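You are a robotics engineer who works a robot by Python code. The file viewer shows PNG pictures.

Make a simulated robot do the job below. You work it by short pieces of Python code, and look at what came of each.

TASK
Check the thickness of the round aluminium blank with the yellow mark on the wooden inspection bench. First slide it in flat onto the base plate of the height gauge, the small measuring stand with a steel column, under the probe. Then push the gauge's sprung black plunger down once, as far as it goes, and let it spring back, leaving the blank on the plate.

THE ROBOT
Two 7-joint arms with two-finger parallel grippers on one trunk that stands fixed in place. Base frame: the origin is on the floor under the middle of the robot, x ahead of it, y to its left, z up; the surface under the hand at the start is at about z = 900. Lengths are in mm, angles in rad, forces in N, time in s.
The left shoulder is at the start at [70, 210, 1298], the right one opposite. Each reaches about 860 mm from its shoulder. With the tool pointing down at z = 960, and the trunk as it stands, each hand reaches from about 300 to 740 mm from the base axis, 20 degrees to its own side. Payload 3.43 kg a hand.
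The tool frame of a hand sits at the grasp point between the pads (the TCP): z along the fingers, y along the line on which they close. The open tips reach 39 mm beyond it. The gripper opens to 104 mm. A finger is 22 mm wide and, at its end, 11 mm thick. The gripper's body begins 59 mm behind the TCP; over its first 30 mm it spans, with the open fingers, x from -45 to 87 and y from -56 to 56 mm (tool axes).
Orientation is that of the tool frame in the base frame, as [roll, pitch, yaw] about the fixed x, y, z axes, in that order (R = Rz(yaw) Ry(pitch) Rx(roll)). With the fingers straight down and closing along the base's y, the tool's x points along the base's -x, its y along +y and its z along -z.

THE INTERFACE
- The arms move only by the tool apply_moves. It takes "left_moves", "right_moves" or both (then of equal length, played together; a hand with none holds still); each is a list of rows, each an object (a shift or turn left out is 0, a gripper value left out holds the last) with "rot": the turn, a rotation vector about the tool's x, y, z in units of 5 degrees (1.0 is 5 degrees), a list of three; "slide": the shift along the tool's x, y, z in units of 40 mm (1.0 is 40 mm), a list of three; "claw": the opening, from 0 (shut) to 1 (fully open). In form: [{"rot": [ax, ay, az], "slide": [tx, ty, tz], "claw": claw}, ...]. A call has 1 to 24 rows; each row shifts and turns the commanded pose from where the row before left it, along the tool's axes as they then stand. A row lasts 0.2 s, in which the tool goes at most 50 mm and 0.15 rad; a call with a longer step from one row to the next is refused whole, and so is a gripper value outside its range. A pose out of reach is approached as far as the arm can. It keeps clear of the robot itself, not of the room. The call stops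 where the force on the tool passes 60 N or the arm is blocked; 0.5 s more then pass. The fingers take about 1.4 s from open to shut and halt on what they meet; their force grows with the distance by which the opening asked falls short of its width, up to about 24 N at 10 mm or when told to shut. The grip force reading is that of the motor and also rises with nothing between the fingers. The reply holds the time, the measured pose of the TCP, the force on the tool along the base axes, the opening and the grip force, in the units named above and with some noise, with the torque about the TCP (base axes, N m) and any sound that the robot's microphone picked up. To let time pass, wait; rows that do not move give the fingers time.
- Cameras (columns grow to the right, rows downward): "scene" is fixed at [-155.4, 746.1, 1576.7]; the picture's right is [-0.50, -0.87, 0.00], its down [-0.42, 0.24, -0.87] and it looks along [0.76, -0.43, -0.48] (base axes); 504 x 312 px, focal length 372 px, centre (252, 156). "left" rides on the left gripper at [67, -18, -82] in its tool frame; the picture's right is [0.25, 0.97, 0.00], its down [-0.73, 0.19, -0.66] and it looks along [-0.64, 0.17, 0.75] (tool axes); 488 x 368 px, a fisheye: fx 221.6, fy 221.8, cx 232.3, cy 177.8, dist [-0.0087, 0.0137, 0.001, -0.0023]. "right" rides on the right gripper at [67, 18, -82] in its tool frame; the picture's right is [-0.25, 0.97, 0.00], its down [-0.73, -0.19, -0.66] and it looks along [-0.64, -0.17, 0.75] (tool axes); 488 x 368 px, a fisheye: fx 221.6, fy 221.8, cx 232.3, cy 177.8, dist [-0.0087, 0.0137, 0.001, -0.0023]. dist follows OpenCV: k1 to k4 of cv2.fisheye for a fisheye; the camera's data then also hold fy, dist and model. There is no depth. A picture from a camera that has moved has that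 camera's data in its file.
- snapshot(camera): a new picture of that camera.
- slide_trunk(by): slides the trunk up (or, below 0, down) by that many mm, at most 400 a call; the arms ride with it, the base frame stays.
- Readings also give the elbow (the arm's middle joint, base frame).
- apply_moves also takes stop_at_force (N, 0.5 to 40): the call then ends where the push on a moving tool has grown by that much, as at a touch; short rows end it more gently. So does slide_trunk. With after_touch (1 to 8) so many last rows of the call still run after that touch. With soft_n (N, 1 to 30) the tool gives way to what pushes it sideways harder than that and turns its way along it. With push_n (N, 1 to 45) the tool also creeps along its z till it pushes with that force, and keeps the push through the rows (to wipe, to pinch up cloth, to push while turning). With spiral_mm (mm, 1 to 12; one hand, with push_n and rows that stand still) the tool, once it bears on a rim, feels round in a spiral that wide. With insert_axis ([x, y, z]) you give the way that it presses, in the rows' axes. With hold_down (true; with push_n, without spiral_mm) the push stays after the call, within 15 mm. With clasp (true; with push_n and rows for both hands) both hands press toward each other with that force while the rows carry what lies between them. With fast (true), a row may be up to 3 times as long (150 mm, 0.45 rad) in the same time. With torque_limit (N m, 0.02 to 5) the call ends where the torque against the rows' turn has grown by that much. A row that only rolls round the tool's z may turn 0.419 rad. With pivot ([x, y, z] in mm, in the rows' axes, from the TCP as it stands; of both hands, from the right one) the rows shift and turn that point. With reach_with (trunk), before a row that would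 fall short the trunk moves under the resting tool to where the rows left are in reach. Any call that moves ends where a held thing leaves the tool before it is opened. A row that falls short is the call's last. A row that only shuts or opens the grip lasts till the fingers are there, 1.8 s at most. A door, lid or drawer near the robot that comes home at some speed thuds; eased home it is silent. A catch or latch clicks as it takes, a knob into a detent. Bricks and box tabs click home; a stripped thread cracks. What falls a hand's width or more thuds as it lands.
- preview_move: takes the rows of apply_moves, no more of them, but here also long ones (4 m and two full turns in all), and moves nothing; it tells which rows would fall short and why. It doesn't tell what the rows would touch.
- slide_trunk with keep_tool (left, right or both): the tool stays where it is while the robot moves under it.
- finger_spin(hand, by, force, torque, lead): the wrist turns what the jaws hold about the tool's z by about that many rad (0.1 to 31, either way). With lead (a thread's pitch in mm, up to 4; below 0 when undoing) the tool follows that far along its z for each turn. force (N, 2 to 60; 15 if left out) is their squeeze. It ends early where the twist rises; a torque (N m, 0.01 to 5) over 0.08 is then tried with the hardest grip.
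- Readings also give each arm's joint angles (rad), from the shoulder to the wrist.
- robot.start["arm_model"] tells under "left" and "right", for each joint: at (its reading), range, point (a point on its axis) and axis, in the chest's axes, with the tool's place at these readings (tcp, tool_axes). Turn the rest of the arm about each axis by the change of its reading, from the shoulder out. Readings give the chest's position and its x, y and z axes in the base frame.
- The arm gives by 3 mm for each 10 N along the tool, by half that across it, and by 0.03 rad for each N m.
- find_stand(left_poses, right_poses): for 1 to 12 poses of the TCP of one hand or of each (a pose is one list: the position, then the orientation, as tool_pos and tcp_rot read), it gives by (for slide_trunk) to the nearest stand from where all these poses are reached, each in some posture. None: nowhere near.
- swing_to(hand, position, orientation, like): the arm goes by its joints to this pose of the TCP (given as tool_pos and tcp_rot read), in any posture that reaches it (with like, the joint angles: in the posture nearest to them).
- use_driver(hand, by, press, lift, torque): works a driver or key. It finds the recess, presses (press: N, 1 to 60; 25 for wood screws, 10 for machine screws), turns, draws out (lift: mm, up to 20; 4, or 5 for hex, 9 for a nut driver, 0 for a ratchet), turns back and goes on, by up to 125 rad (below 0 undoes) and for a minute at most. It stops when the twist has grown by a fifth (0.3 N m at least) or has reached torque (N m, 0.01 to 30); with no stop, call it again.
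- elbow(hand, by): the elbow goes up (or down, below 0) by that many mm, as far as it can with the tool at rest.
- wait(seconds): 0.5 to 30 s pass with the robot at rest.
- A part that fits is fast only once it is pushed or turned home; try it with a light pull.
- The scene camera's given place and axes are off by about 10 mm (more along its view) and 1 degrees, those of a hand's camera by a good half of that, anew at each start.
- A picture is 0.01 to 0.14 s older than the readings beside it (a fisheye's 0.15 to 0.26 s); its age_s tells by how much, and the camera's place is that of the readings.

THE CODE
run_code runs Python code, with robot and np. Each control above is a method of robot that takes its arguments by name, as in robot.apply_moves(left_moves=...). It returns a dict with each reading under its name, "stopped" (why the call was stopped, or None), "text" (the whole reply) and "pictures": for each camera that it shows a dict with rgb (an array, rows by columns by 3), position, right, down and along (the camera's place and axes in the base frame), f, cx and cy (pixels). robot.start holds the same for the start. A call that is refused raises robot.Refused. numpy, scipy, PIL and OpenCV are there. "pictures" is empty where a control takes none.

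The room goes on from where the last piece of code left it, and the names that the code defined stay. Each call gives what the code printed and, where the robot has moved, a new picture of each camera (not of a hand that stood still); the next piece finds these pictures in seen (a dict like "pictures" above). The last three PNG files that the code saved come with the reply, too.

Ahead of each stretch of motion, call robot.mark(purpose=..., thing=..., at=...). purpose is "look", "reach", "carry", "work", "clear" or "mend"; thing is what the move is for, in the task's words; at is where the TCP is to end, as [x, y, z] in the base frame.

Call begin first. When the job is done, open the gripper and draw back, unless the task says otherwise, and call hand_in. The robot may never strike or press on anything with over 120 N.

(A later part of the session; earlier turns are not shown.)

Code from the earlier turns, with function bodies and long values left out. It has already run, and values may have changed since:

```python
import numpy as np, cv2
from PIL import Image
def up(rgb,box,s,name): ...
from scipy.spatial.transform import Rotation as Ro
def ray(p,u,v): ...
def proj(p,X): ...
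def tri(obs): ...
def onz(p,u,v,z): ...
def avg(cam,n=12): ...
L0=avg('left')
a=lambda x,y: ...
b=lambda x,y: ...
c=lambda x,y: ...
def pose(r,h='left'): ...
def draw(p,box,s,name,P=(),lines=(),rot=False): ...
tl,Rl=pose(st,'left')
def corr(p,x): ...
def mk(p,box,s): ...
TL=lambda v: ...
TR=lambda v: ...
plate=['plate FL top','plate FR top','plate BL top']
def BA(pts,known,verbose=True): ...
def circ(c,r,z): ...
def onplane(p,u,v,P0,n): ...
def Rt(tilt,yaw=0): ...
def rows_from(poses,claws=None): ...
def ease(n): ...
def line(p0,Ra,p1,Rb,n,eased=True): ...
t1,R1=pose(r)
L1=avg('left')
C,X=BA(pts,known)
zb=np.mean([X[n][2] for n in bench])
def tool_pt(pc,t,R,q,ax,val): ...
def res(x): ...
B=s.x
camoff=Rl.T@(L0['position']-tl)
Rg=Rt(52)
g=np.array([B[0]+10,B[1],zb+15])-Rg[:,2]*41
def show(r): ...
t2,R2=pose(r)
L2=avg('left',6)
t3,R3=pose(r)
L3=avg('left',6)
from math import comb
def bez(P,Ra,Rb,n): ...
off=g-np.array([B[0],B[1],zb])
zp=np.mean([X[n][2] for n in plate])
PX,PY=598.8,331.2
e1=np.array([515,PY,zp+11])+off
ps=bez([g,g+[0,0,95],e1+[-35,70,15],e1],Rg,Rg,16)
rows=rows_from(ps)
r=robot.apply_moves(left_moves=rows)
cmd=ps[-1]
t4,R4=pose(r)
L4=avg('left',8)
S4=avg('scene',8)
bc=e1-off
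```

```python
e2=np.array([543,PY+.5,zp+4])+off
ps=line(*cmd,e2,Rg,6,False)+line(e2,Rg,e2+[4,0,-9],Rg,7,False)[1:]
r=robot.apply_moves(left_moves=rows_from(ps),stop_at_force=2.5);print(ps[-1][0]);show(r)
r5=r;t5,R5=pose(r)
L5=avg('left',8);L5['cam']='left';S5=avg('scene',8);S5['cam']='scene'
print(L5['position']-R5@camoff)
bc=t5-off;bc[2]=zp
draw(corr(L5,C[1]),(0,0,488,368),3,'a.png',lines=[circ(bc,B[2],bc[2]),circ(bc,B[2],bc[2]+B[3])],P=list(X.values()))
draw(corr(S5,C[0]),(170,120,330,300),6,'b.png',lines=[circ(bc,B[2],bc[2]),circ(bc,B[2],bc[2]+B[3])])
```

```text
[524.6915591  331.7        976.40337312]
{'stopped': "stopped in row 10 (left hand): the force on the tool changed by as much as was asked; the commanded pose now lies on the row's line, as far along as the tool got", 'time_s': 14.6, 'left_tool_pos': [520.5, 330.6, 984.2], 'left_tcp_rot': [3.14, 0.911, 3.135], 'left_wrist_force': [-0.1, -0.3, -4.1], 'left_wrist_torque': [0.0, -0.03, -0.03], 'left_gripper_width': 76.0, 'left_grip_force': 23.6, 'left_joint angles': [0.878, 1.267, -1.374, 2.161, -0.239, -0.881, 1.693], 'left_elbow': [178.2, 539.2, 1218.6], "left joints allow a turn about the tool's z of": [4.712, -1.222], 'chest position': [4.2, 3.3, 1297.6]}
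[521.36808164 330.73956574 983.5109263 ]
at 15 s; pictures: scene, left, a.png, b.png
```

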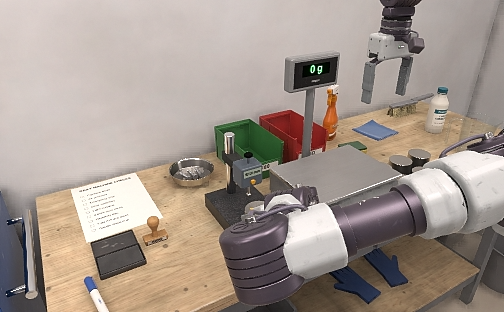

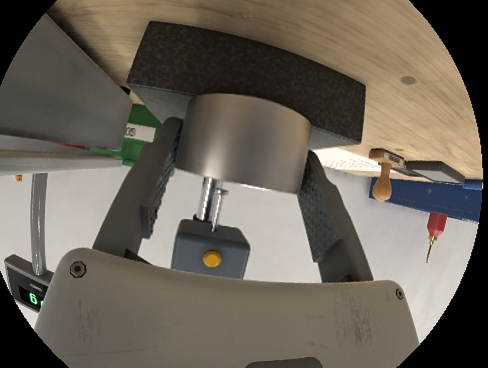

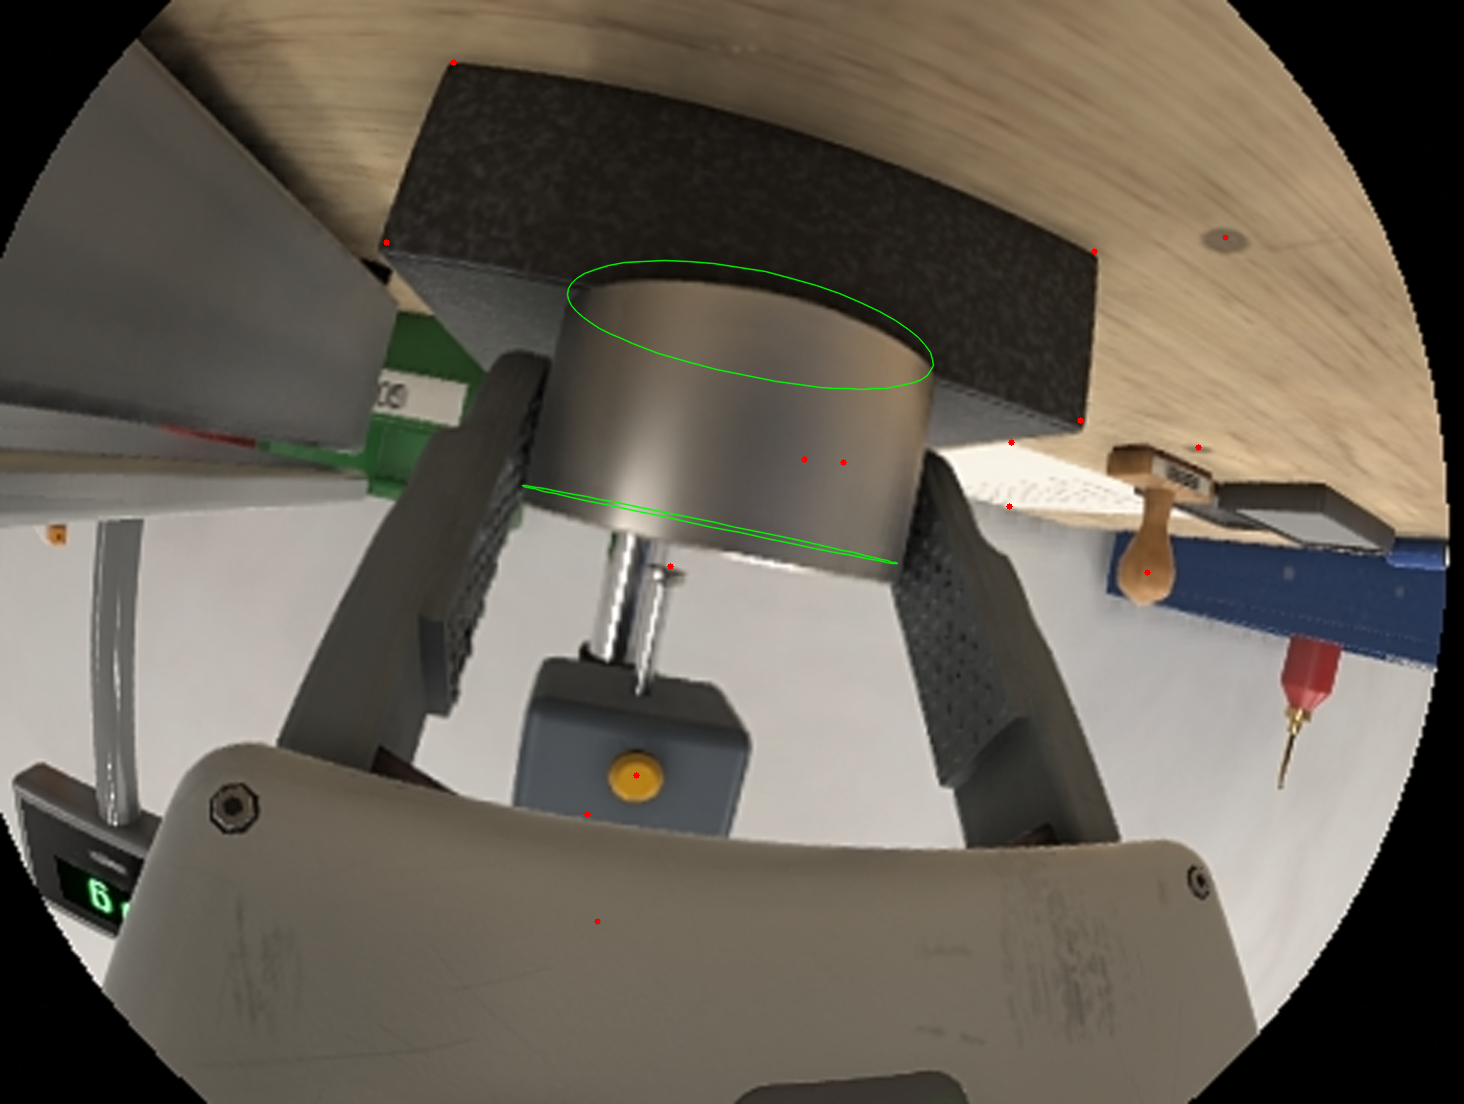

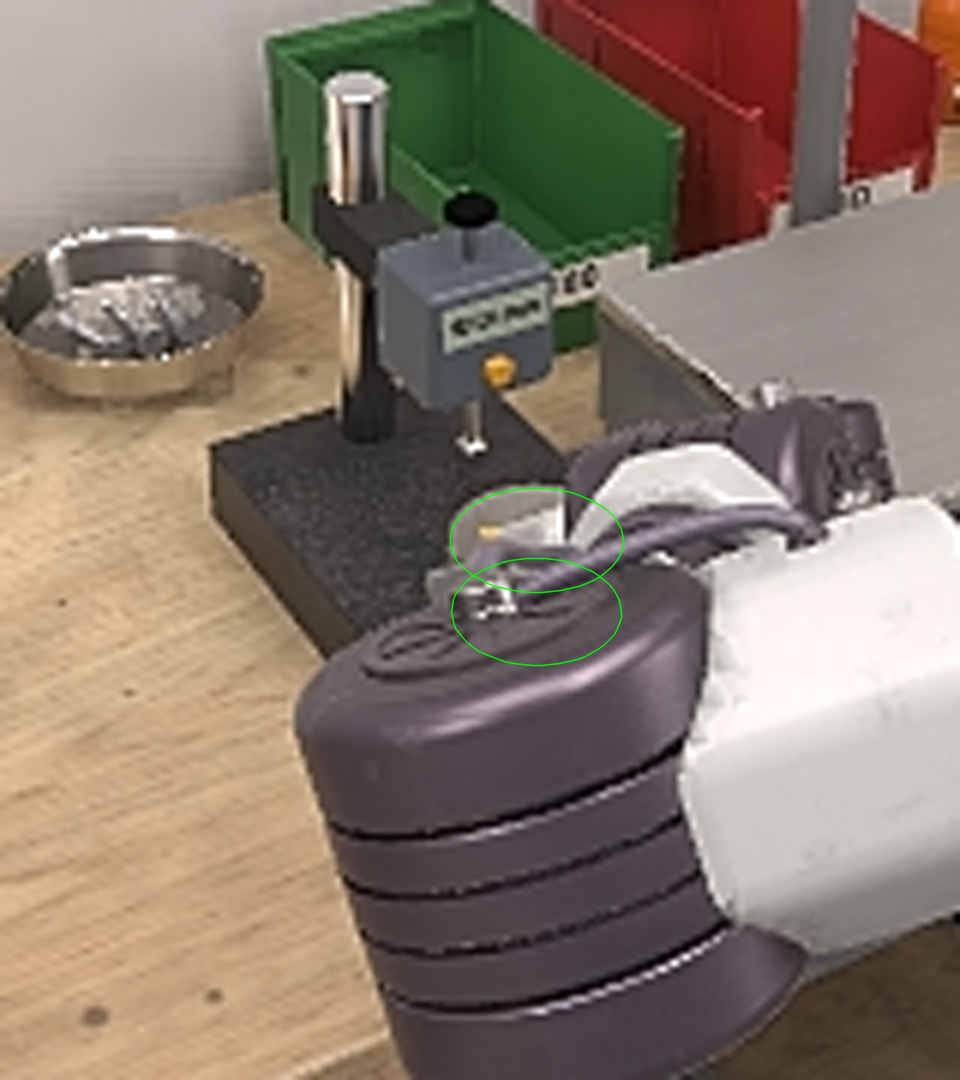

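```python
cur=np.array([521.3,330.8,983.5])
e3=np.array([PX+off[0],PY,cur[2]-0.6])
robot.mark(purpose='carry',thing='round aluminium blank with the yellow mark',at=e3.round().tolist())
ps=line(cur,Rg,e3,Rg,13)
r=robot.apply_moves(left_moves=rows_from(ps),stop_at_force=10);cmd=ps[-1];print(e3);show(r)
r6=r;t6,R6=pose(r)
L6=avg('left',8);L6['cam']='left';S6=avg('scene',8);S6['cam']='scene'
print(L6['position']-R6@camoff)
bc=np.array([PX,PY,zp+2])
draw(corr(L6,C[1]),(0,0,488,368),3,'a.png',lines=[circ(bc,B[2],bc[2]),circ(bc,B[2],bc[2]+B[3])],P=list(X.values()))
draw(corr(S6,C[0]),(170,120,330,300),6,'b.png',lines=[circ(bc,B[2],bc[2]),circ(bc,B[2],bc[2]+B[3])])
```

```text
[576.4915591 331.2       982.9      ]
{'stopped': "stopped in row 13 (left hand): the force on the tool changed by as much as was asked; the commanded pose now lies on the row's line, as far along as the tool got", 'time_s': 17.8, 'left_tool_pos': [571.8, 330.3, 985.1], 'left_tcp_rot': [3.141, 0.91, 3.137], 'left_wrist_force': [0.8, -0.9, 1.2], 'left_wrist_torque': [0.09, 0.04, 0.0], 'left_gripper_width': 76.0, 'left_grip_force': 23.6, 'left_joint angles': [0.941, 1.166, -1.326, 1.995, -0.368, -0.808, 1.74], 'left_elbow': [210.2, 526.1, 1205.6], "left joints allow a turn about the tool's z of": [4.887, -1.396], 'chest position': [5.0, 1.8, 1298.6]}
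[573.74789254 331.9683749  983.49398682]
at 18 s; pictures: scene, left, a.png, b.png
```

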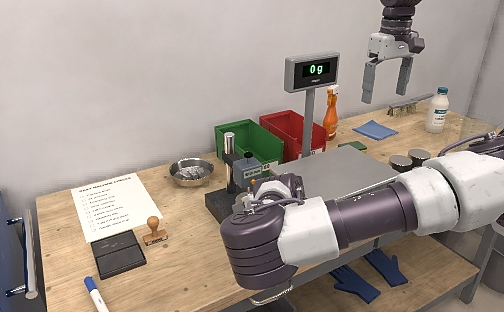

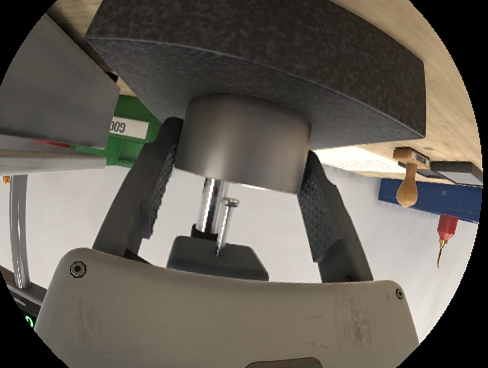

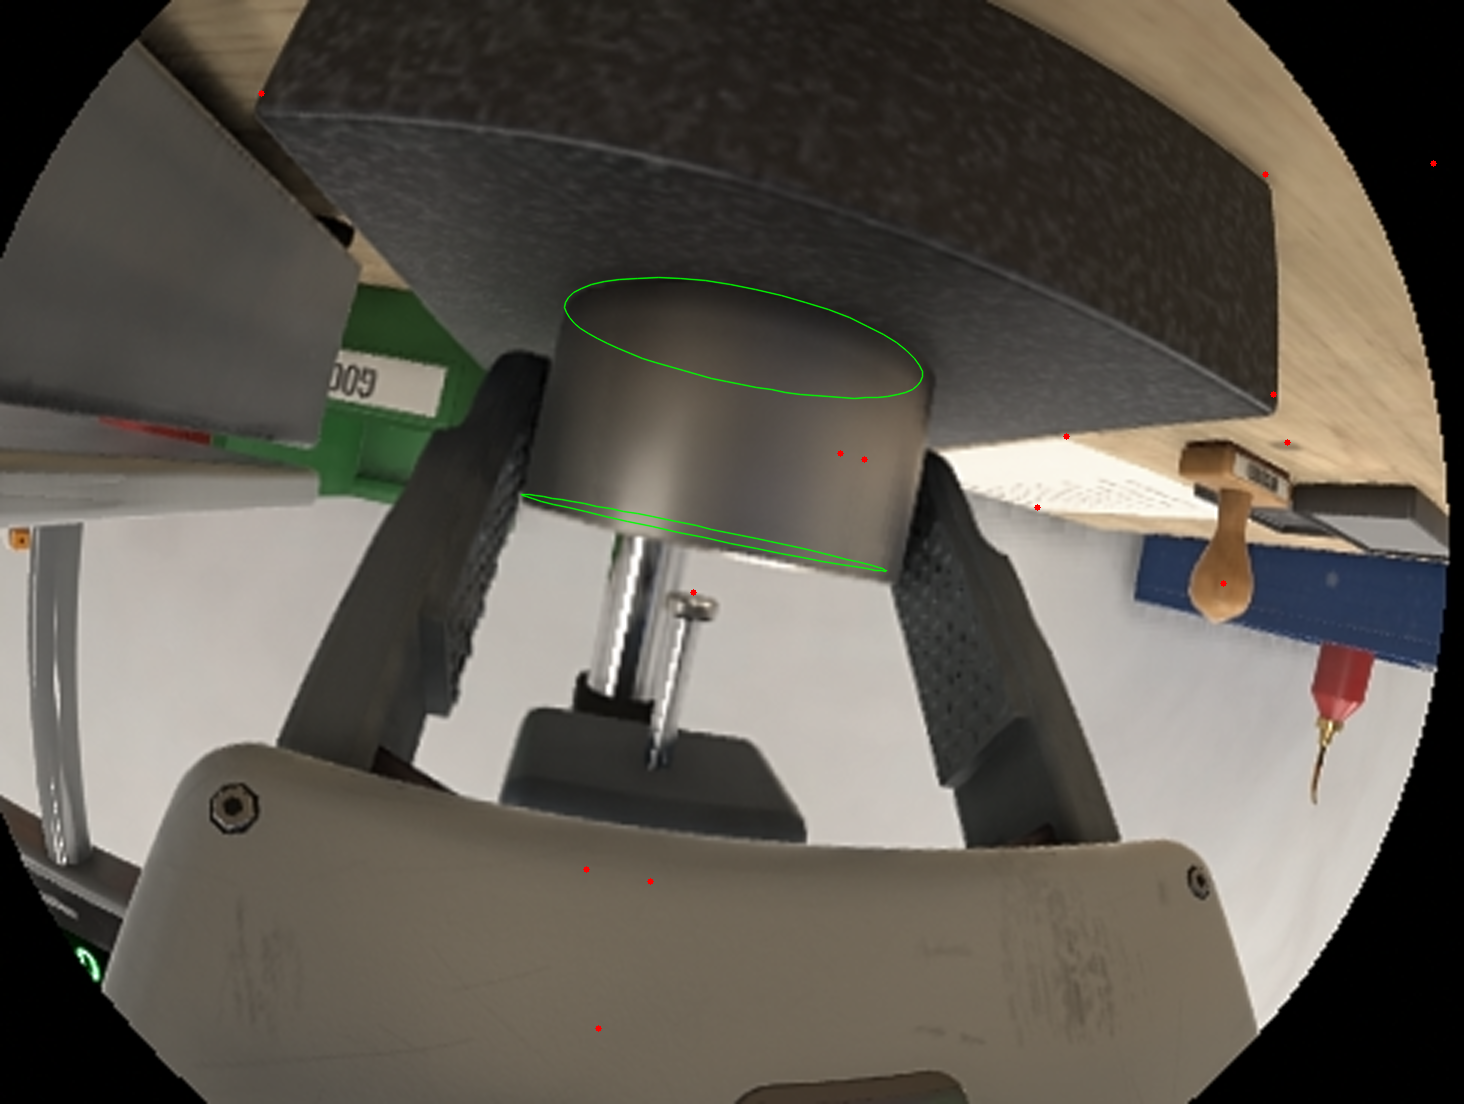

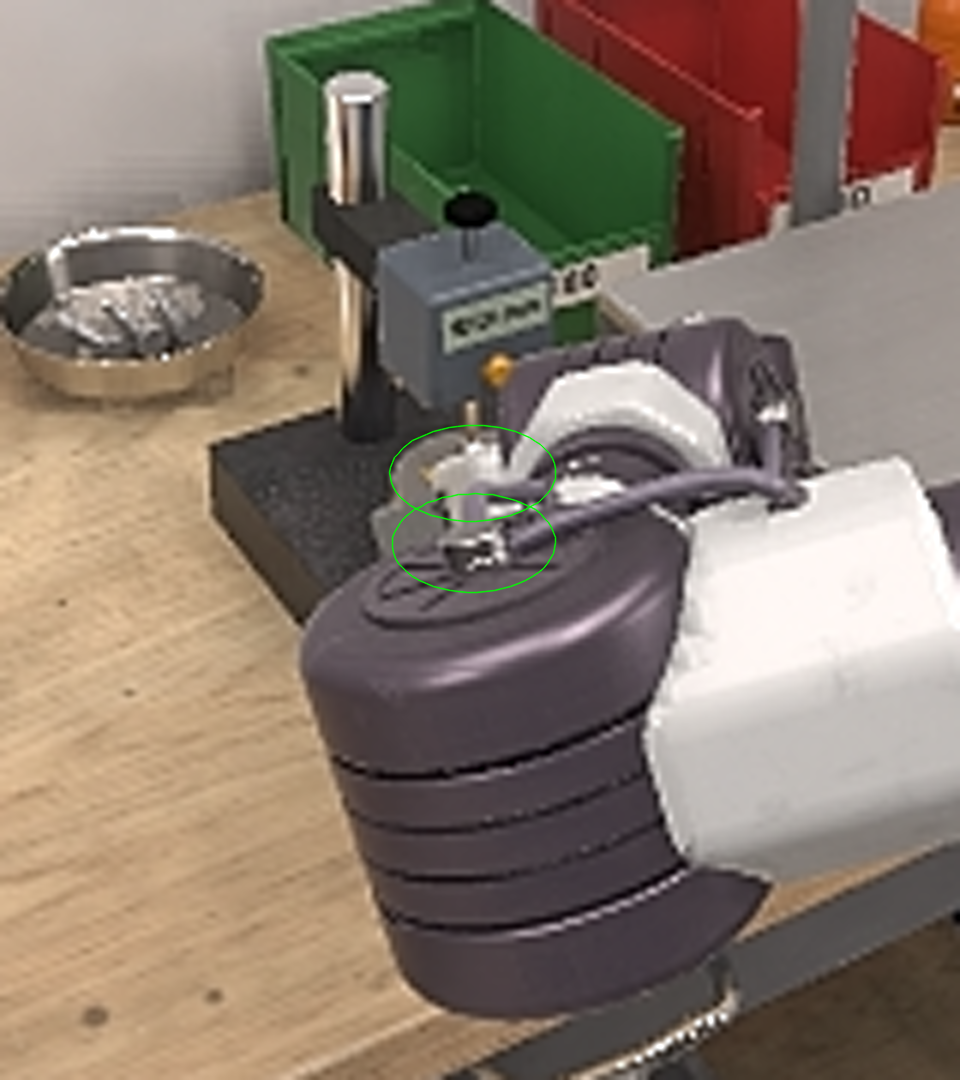

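```python
cur=np.array([573.2,331.3,983.3])
Rp=Rt(20)
tip0=cur+Rg[:,2]*40
tip1=np.array([PX+7,331,1142.])
pt=bez([tip0,[505,331,1000],[490,331,1130],[585,331,1185],tip1],Rg,Rp,16)
ps=[(p-R[:,2]*40,R) for p,R in pt]
def dbox(P,x0,x1,z0,z1): return np.hypot(np.maximum(0,np.maximum(x0-P[:,0],P[:,0]-x1)),np.maximum(0,np.maximum(z0-P[:,2],P[:,2]-z1))).min().round()
G=np.array([[x,0,z] for x in(-11,0,11) for z in np.linspace(-59,42,12)]+[[x,0,z] for x in np.linspace(-45,87,12) for z in(-59,-89)])
cl=[]
for (p,R),(q,_) in zip(ps,pt):
    P=G@R.T+p; cl.append((dbox(P,572,622,1038,1095),dbox(P,587,611,1095,1122),dbox(P,558,635,941,983))); print(q.round(),[float(v) for v in cl[-1]])
rows=rows_from(ps,[0.9]*5+[0]*11)
pv=robot.preview_move(left_moves=rows)['text'];print(pv)
if min(min(c_[:2]) for c_ in cl)>12 and 'every row' in pv and cl[4][2]>5:
    robot.mark(purpose='clear',thing='round aluminium blank with the yellow mark',at=cur.round().tolist())
    r=robot.apply_moves(left_moves=[{'claw':0.9}]);show(r)
    robot.mark(purpose='reach',thing="gauge's sprung black plunger",at=ps[-1][0].round().tolist())
    r=robot.apply_moves(left_moves=rows);cmd=ps[-1];print(cmd[0]);show(r)
    r7=r;t7,R7=pose(r)
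    L7=avg('left',8);L7['cam']='left';S7=avg('scene',8);S7['cam']='scene'
    print(L7['position']-R7@camoff)
    tp=np.array([[x,y,39] for x,y in[(-10,-11),(10,-11),(10,11),(-10,11),(-10,-11)]])@R7.T+t7
    draw(corr(L7,C[1]),(120,60,360,280),5,'a.png',lines=[circ(bc,B[2],bc[2]+B[3]),tp],P=[X['plunger'],X['yellow btn']])
    draw(corr(S7,C[0]),(170,80,330,260),6,'b.png',lines=[circ(bc,B[2],bc[2]+B[3]),tp])
```

```text
[605. 331. 959.] [18.0, 52.0, 0.0]
[600. 331. 961.] [21.0, 52.0, 0.0]
[590. 331. 966.] [29.0, 54.0, 0.0]
[574. 331. 977.] [33.0, 59.0, 0.0]
[559. 331. 991.] [32.0, 68.0, 6.0]
[ 546.  331. 1008.] [29.0, 76.0, 24.0]
[ 536.  331. 1026.] [27.0, 72.0, 45.0]
[ 530.  331. 1046.] [32.0, 64.0, 65.0]
[ 528.  331. 1067.] [34.0, 54.0, 85.0]
[ 529.  331. 1088.] [33.0, 48.0, 104.0]
[ 534.  331. 1108.] [32.0, 42.0, 122.0]
[ 544.  331. 1127.] [40.0, 34.0, 139.0]
[ 557.  331. 1143.] [48.0, 31.0, 154.0]
[ 575.  331. 1153.] [52.0, 31.0, 164.0]
[ 594.  331. 1153.] [52.0, 26.0, 164.0]
[ 603.  331. 1146.] [45.0, 18.0, 157.0]
[ 606.  331. 1142.] [41.0, 14.0, 153.0]
every row is in reach
{'stopped': None, 'time_s': 18.6, 'left_tool_pos': [572.8, 330.3, 982.2], 'left_tcp_rot': [-3.14, 0.91, 3.139], 'left_wrist_force': [0.6, -0.2, -0.4], 'left_mean force': [0.55, -0.32, 0.2], 'left_wrist_torque': [-0.03, 0.0, 0.01], 'left_gripper_width': 93.7, 'left_grip_force': 0.1, 'left_joint angles': [0.941, 1.164, -1.326, 1.993, -0.368, -0.808, 1.74], 'left_elbow': [210.5, 526.7, 1206.9], 'right_mean force': [0.25, -0.21, -0.06], "left joints allow a turn about the tool's z of": [4.887, -1.396], 'chest position': [4.8, 2.0, 1298.6]}
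[ 592.11919427  331.         1179.58770483]
{'stopped': None, 'time_s': 22.1, 'left_tool_pos': [591.4, 332.3, 1181.1], 'left_tcp_rot': [-3.14, 0.353, 3.141], 'left_wrist_force': [0.4, -0.9, -0.1], 'left_wrist_torque': [-0.02, -0.02, -0.07], 'left_gripper_width': 0.3, 'left_grip_force': 23.8, 'left_joint angles': [2.105, 0.827, -1.929, 1.621, -1.339, 0.106, 2.354], 'left_elbow': [297.4, 455.5, 1422.0], "left joints allow a turn about the tool's z of": [5.411, -0.698], 'chest position': [5.3, 3.0, 1298.3]}
[ 590.60155744  331.71966221 1180.40213276]
at 22 s; pictures: scene, left, a.png, b.png
```

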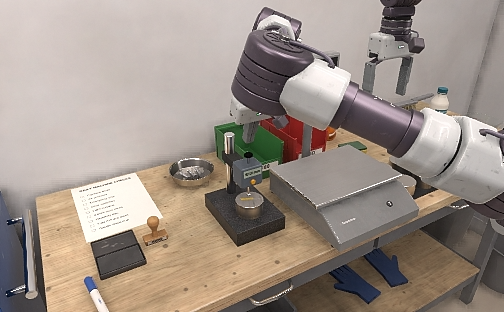

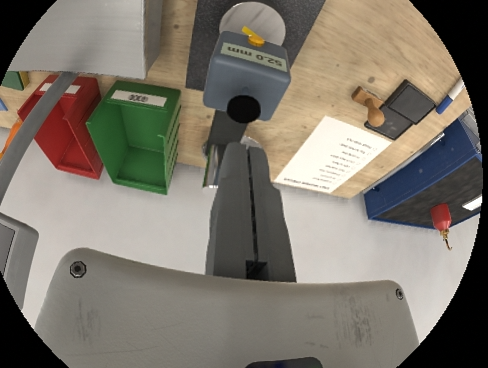

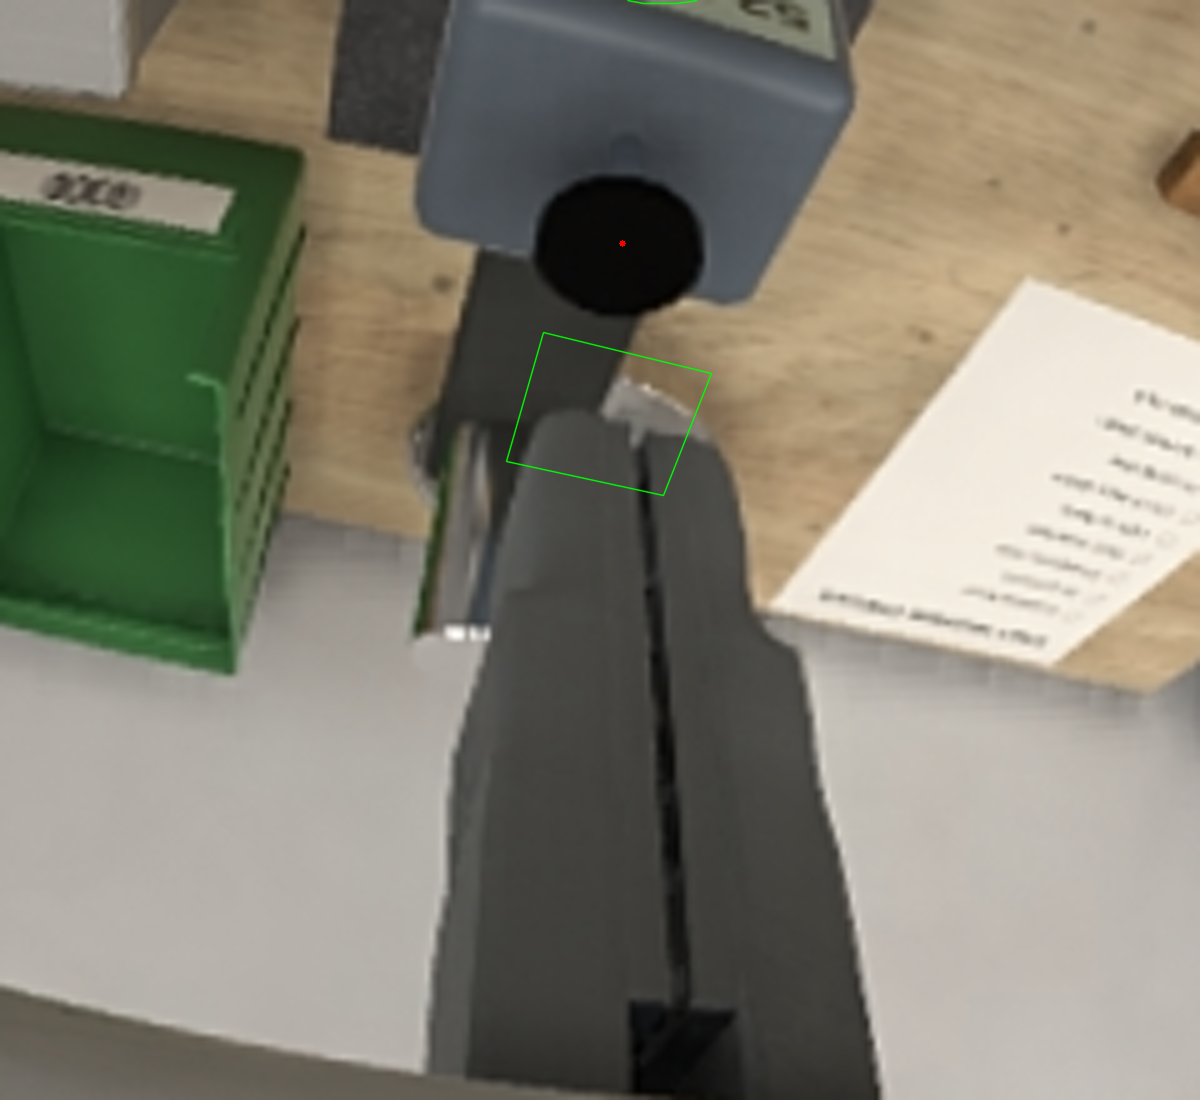

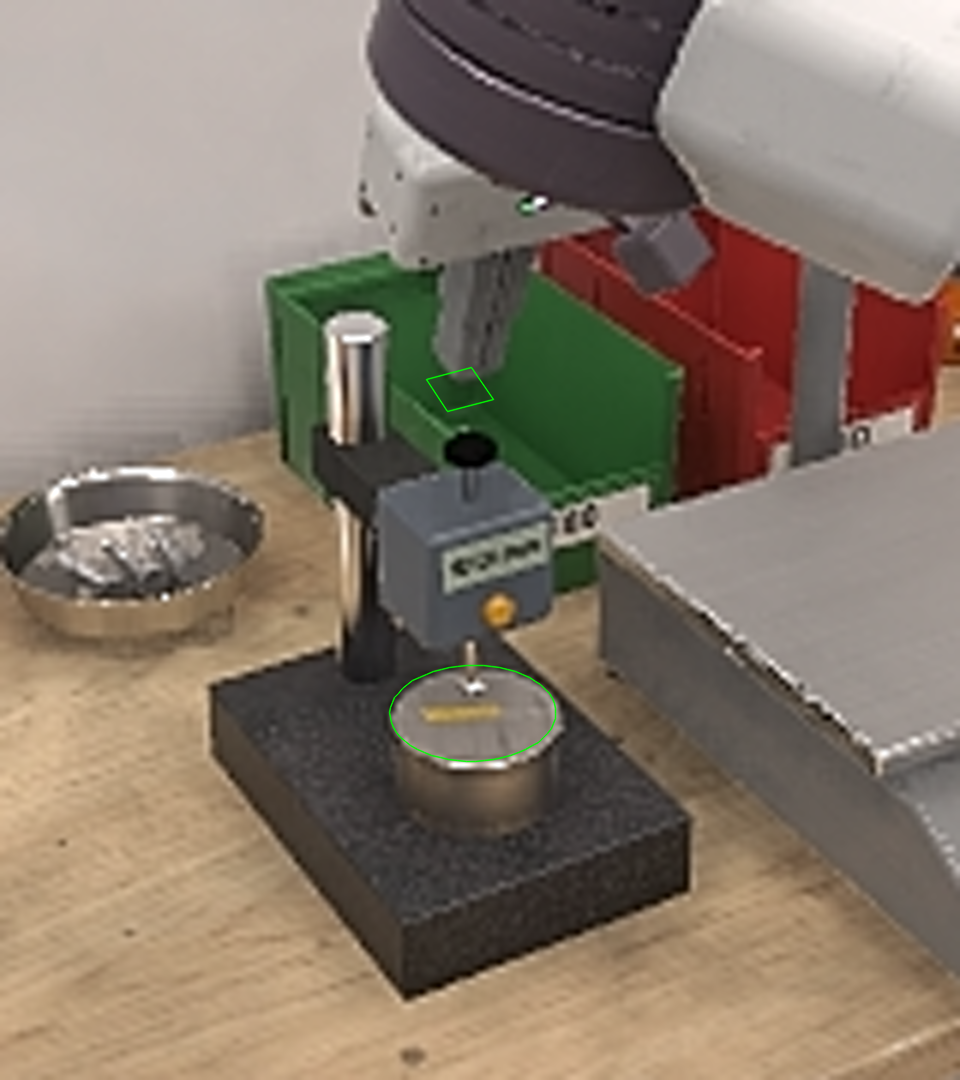

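```python
Lc7=corr(L7,C[1]);Sc7=corr(S7,C[0])
l7=mk(Lc7,(120,60),5);s7=mk(Sc7,(170,80),6)
edge,e_=tri([l7(636,420),s7(478,376)]);print('edge',edge,e_,R7.T@(edge-t7))
cap,e_=tri([l7(619,245),s7(470,450)]);print('cap',cap,e_)
print(tool_pt(Lc7,t7,R7,l7(636,420),0,10))
```

```text
edge [ 588.7  332.  1157.3] [0.1, 0.1] [10.76135237 -0.26751836 21.39957311]
cap [ 599.4  330.5 1117.3] [0.2, 0.2]
[10.   0.1 22.9]
at 22 s; pictures: none, as the robot has not moved
```

```python
p0=cmd[0]
p1=p0+[8.5,-1.3,-28]
p2=p1+[0,0,-29]
robot.mark(purpose='work',thing="gauge's sprung black plunger",at=(p1+[0,0,-21]).round().tolist())
ps=line(p0,Rp,p1,Rp,6,False)+line(p1,Rp,p1+[0,0,-15],Rp,5,False)[1:]+line(p1+[0,0,-15],Rp,p2,Rp,11,False)[1:]
r=robot.apply_moves(left_moves=rows_from(ps),stop_at_force=15);print(r['text'])
r8=r;t8,R8=pose(r)
L8=avg('left',4);S8=avg('scene',4)
im=cv2.resize(L8['rgb'][20:190,170:330],None,fx=6,fy=6,interpolation=cv2.INTER_CUBIC)[::-1,::-1]
Image.fromarray(np.ascontiguousarray(im)).save('a.png')
up(S8['rgb'],(190,120,300,255),8,'b.png')
```

```text
time_s: 26.7
left_tool_pos: [599.3, 329.3, 1133.6]
left_tcp_rot: [-3.141, 0.351, 3.139]
left_wrist_force: [1.3, 0.0, 1.5]
left_wrist_torque: [-0.01, -0.01, 0.0]
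left_gripper_width: 0.3
left_grip_force: 19.0
left_joint angles: [2.039, 0.819, -1.998, 1.63, -1.225, 0.056, 2.374]
left_elbow: [310.7, 449.3, 1404.3]
right_tool_pos: [443.5, 45.0, 1306.4]
right_tcp_rot: [-3.14, -0.001, 3.141]
right_wrist_force: [-0.8, -0.1, -0.6]
right_wrist_torque: [0.0, 0.0, 0.01]
right_gripper_width: 104.0
right_grip_force: 0.0
right_joint angles: [2.393, -0.04, -1.777, 1.436, -1.466, 0.841, 3.007]
right_elbow: [316.2, -167.5, 1552.3]
left joints allow a turn about the tool's z of: [5.411, -0.698]
trunk travel left (down, up): [-792.0, 148.0]
chest position: [4.3, 0.3, 1297.3]
chest axes: [[1.0, -0.0002, -0.0041], [0.0002, 1.0, -0.0016], [0.0041, 0.0016, 1.0]]
heard: click
stopped in row 21 (left hand): the force on the tool changed by as much as was asked; the commanded pose now lies on the row's line, as far along as the tool got
at 27 s; pictures: scene, left, a.png, b.png
```

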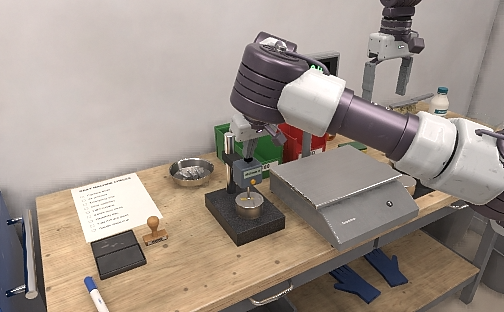

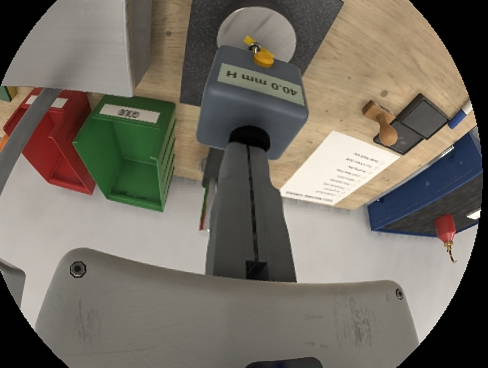

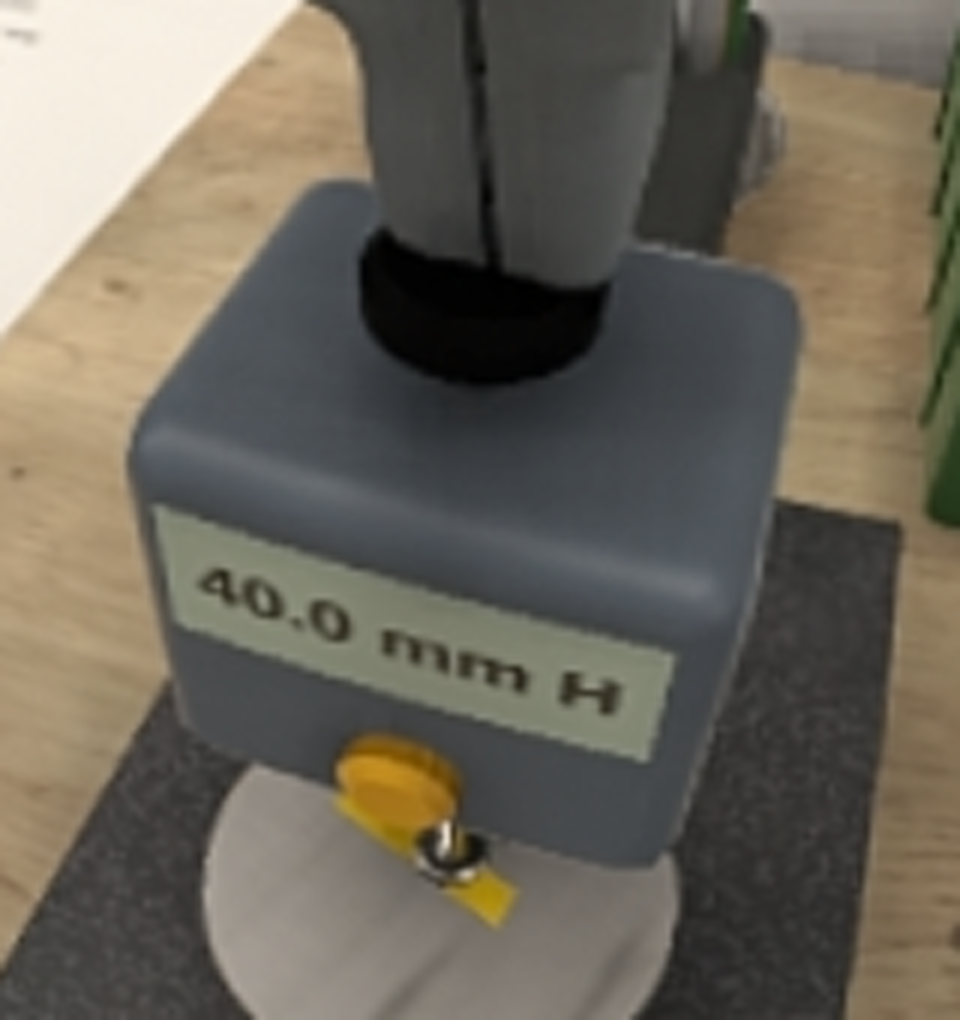

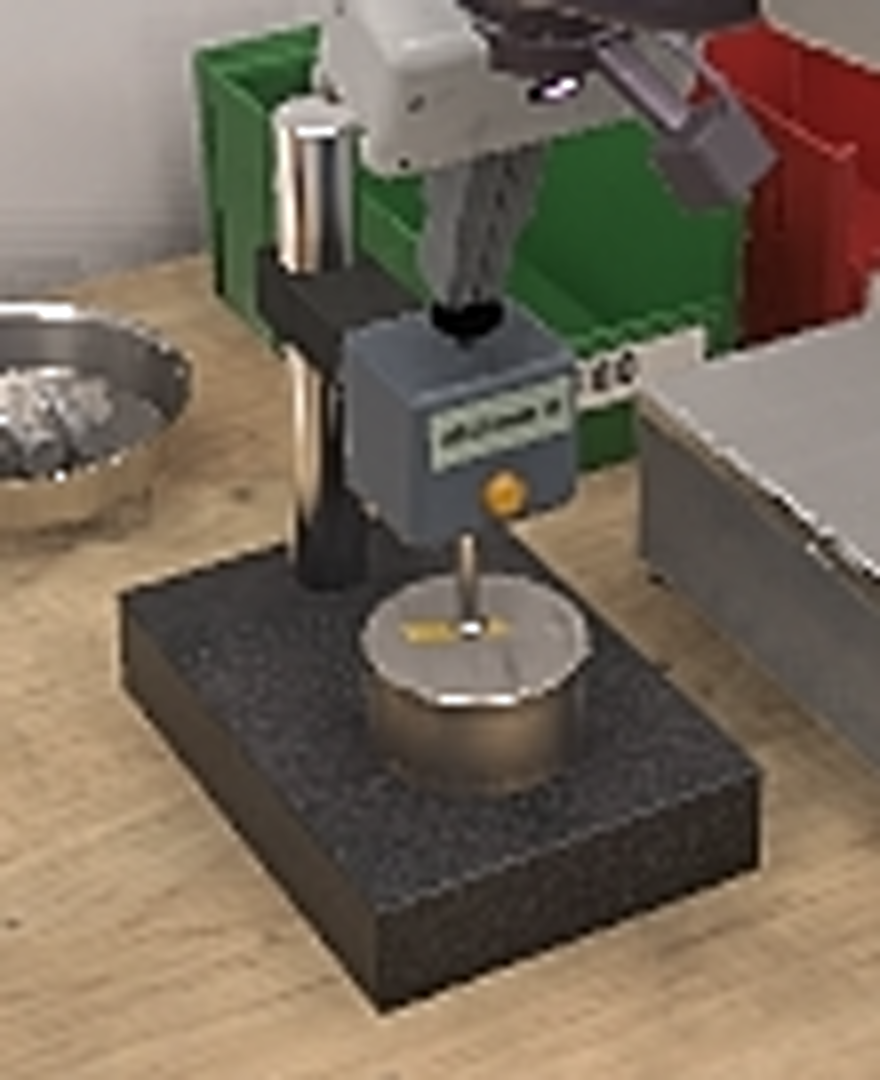

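```python
end=t8+[-120,10,125]
robot.mark(purpose='clear',thing="gauge's sprung black plunger",at=end.round().tolist())
ps=bez([t8,t8+[0,0,50],t8+[0,0,110],end],Rp,Rp,12)
rows=rows_from(ps,[0]*4+[1]*8)
print(robot.preview_move(left_moves=rows)['text'])
r=robot.apply_moves(left_moves=rows);print(r['text'])
L9=avg('left',4);S9=avg('scene',4)
im=cv2.resize(L9['rgb'][60:280,110:380],None,fx=4,fy=4,interpolation=cv2.INTER_CUBIC)[::-1,::-1]
Image.fromarray(np.ascontiguousarray(im)).save('a.png')
draw(corr(S9,C[0]),(60,110,320,312),5,'b.png',P=[X['plunger'],X['probe'],X['plate FL top'],X['stamp knob']])
```

```text
every row is in reach
time_s: 29.5
left_tool_pos: [476.8, 340.6, 1256.9]
left_tcp_rot: [-3.14, 0.354, 3.14]
left_wrist_force: [-0.1, 0.0, -0.3]
left_wrist_torque: [-0.01, -0.03, 0.0]
left_gripper_width: 103.9
left_grip_force: 0.0
left_joint angles: [2.615, 0.942, -2.204, 2.028, -1.354, 0.319, 2.566]
left_elbow: [196.6, 481.2, 1486.9]
right_tool_pos: [443.4, 45.5, 1306.4]
right_tcp_rot: [-3.14, -0.001, 3.141]
right_wrist_force: [0.8, -0.1, -0.7]
right_wrist_torque: [0.01, 0.01, -0.06]
right_gripper_width: 104.0
right_grip_force: 0.1
right_joint angles: [2.389, -0.04, -1.777, 1.438, -1.464, 0.84, 3.007]
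right_elbow: [318.2, -166.8, 1550.7]
left joints allow a turn about the tool's z of: [5.585, -0.349]
trunk travel left (down, up): [-792.0, 148.0]
chest position: [3.8, 1.5, 1298.4]
chest axes: [[1.0, 0.0, -0.0035], [0.0, 1.0, -0.002], [0.0035, 0.002, 1.0]]
at 30 s; pictures: scene, left, a.png, b.png
```

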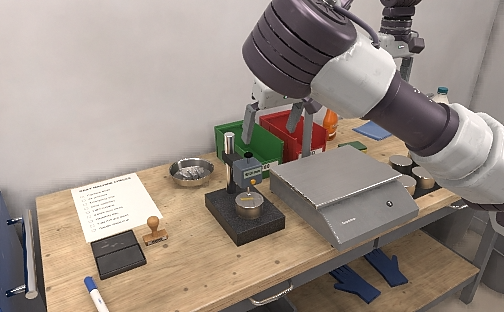

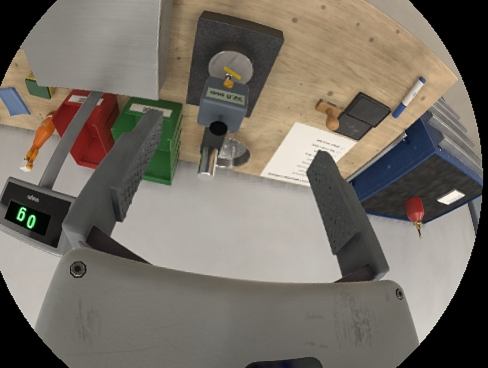

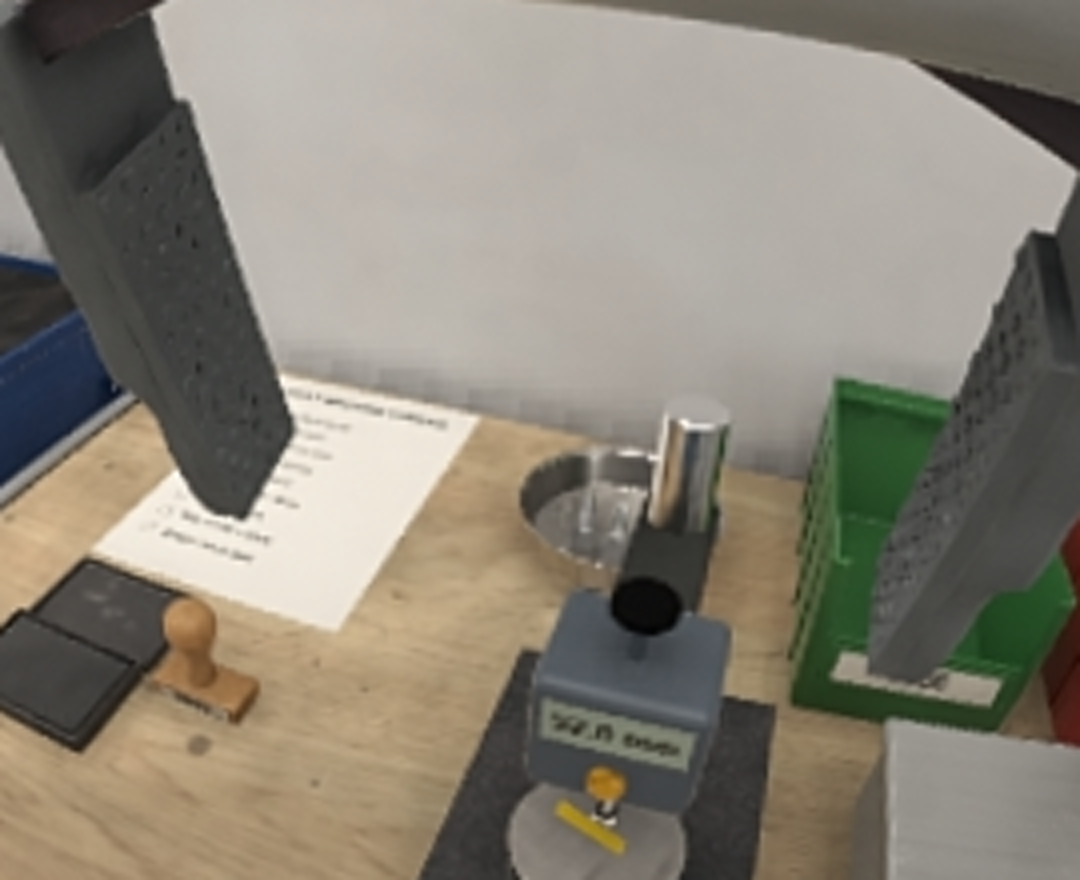

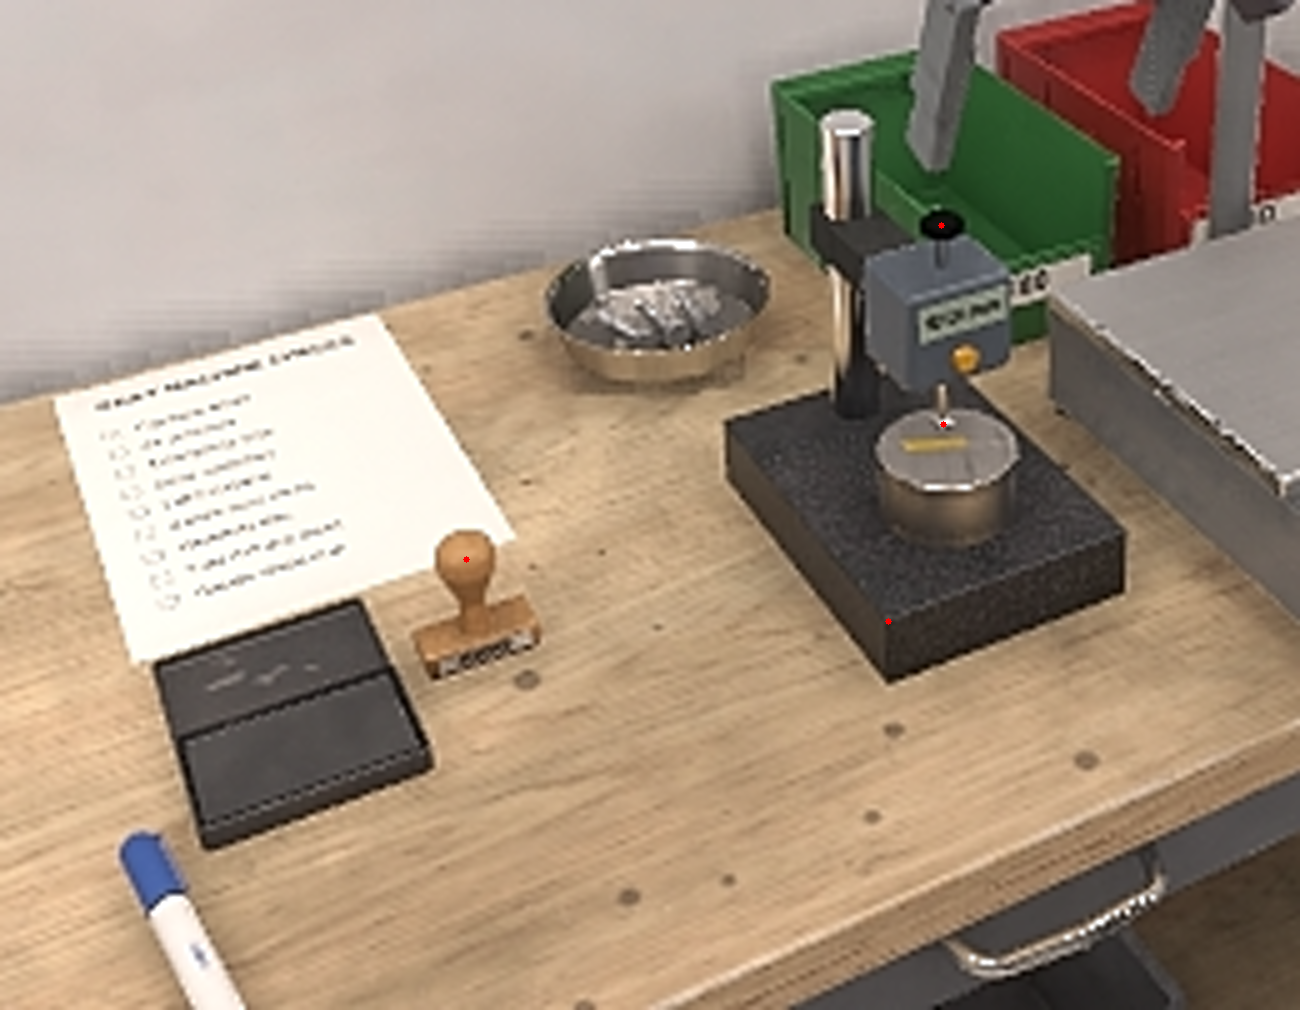

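Request:
hand_in()

```text
Handed in.
```

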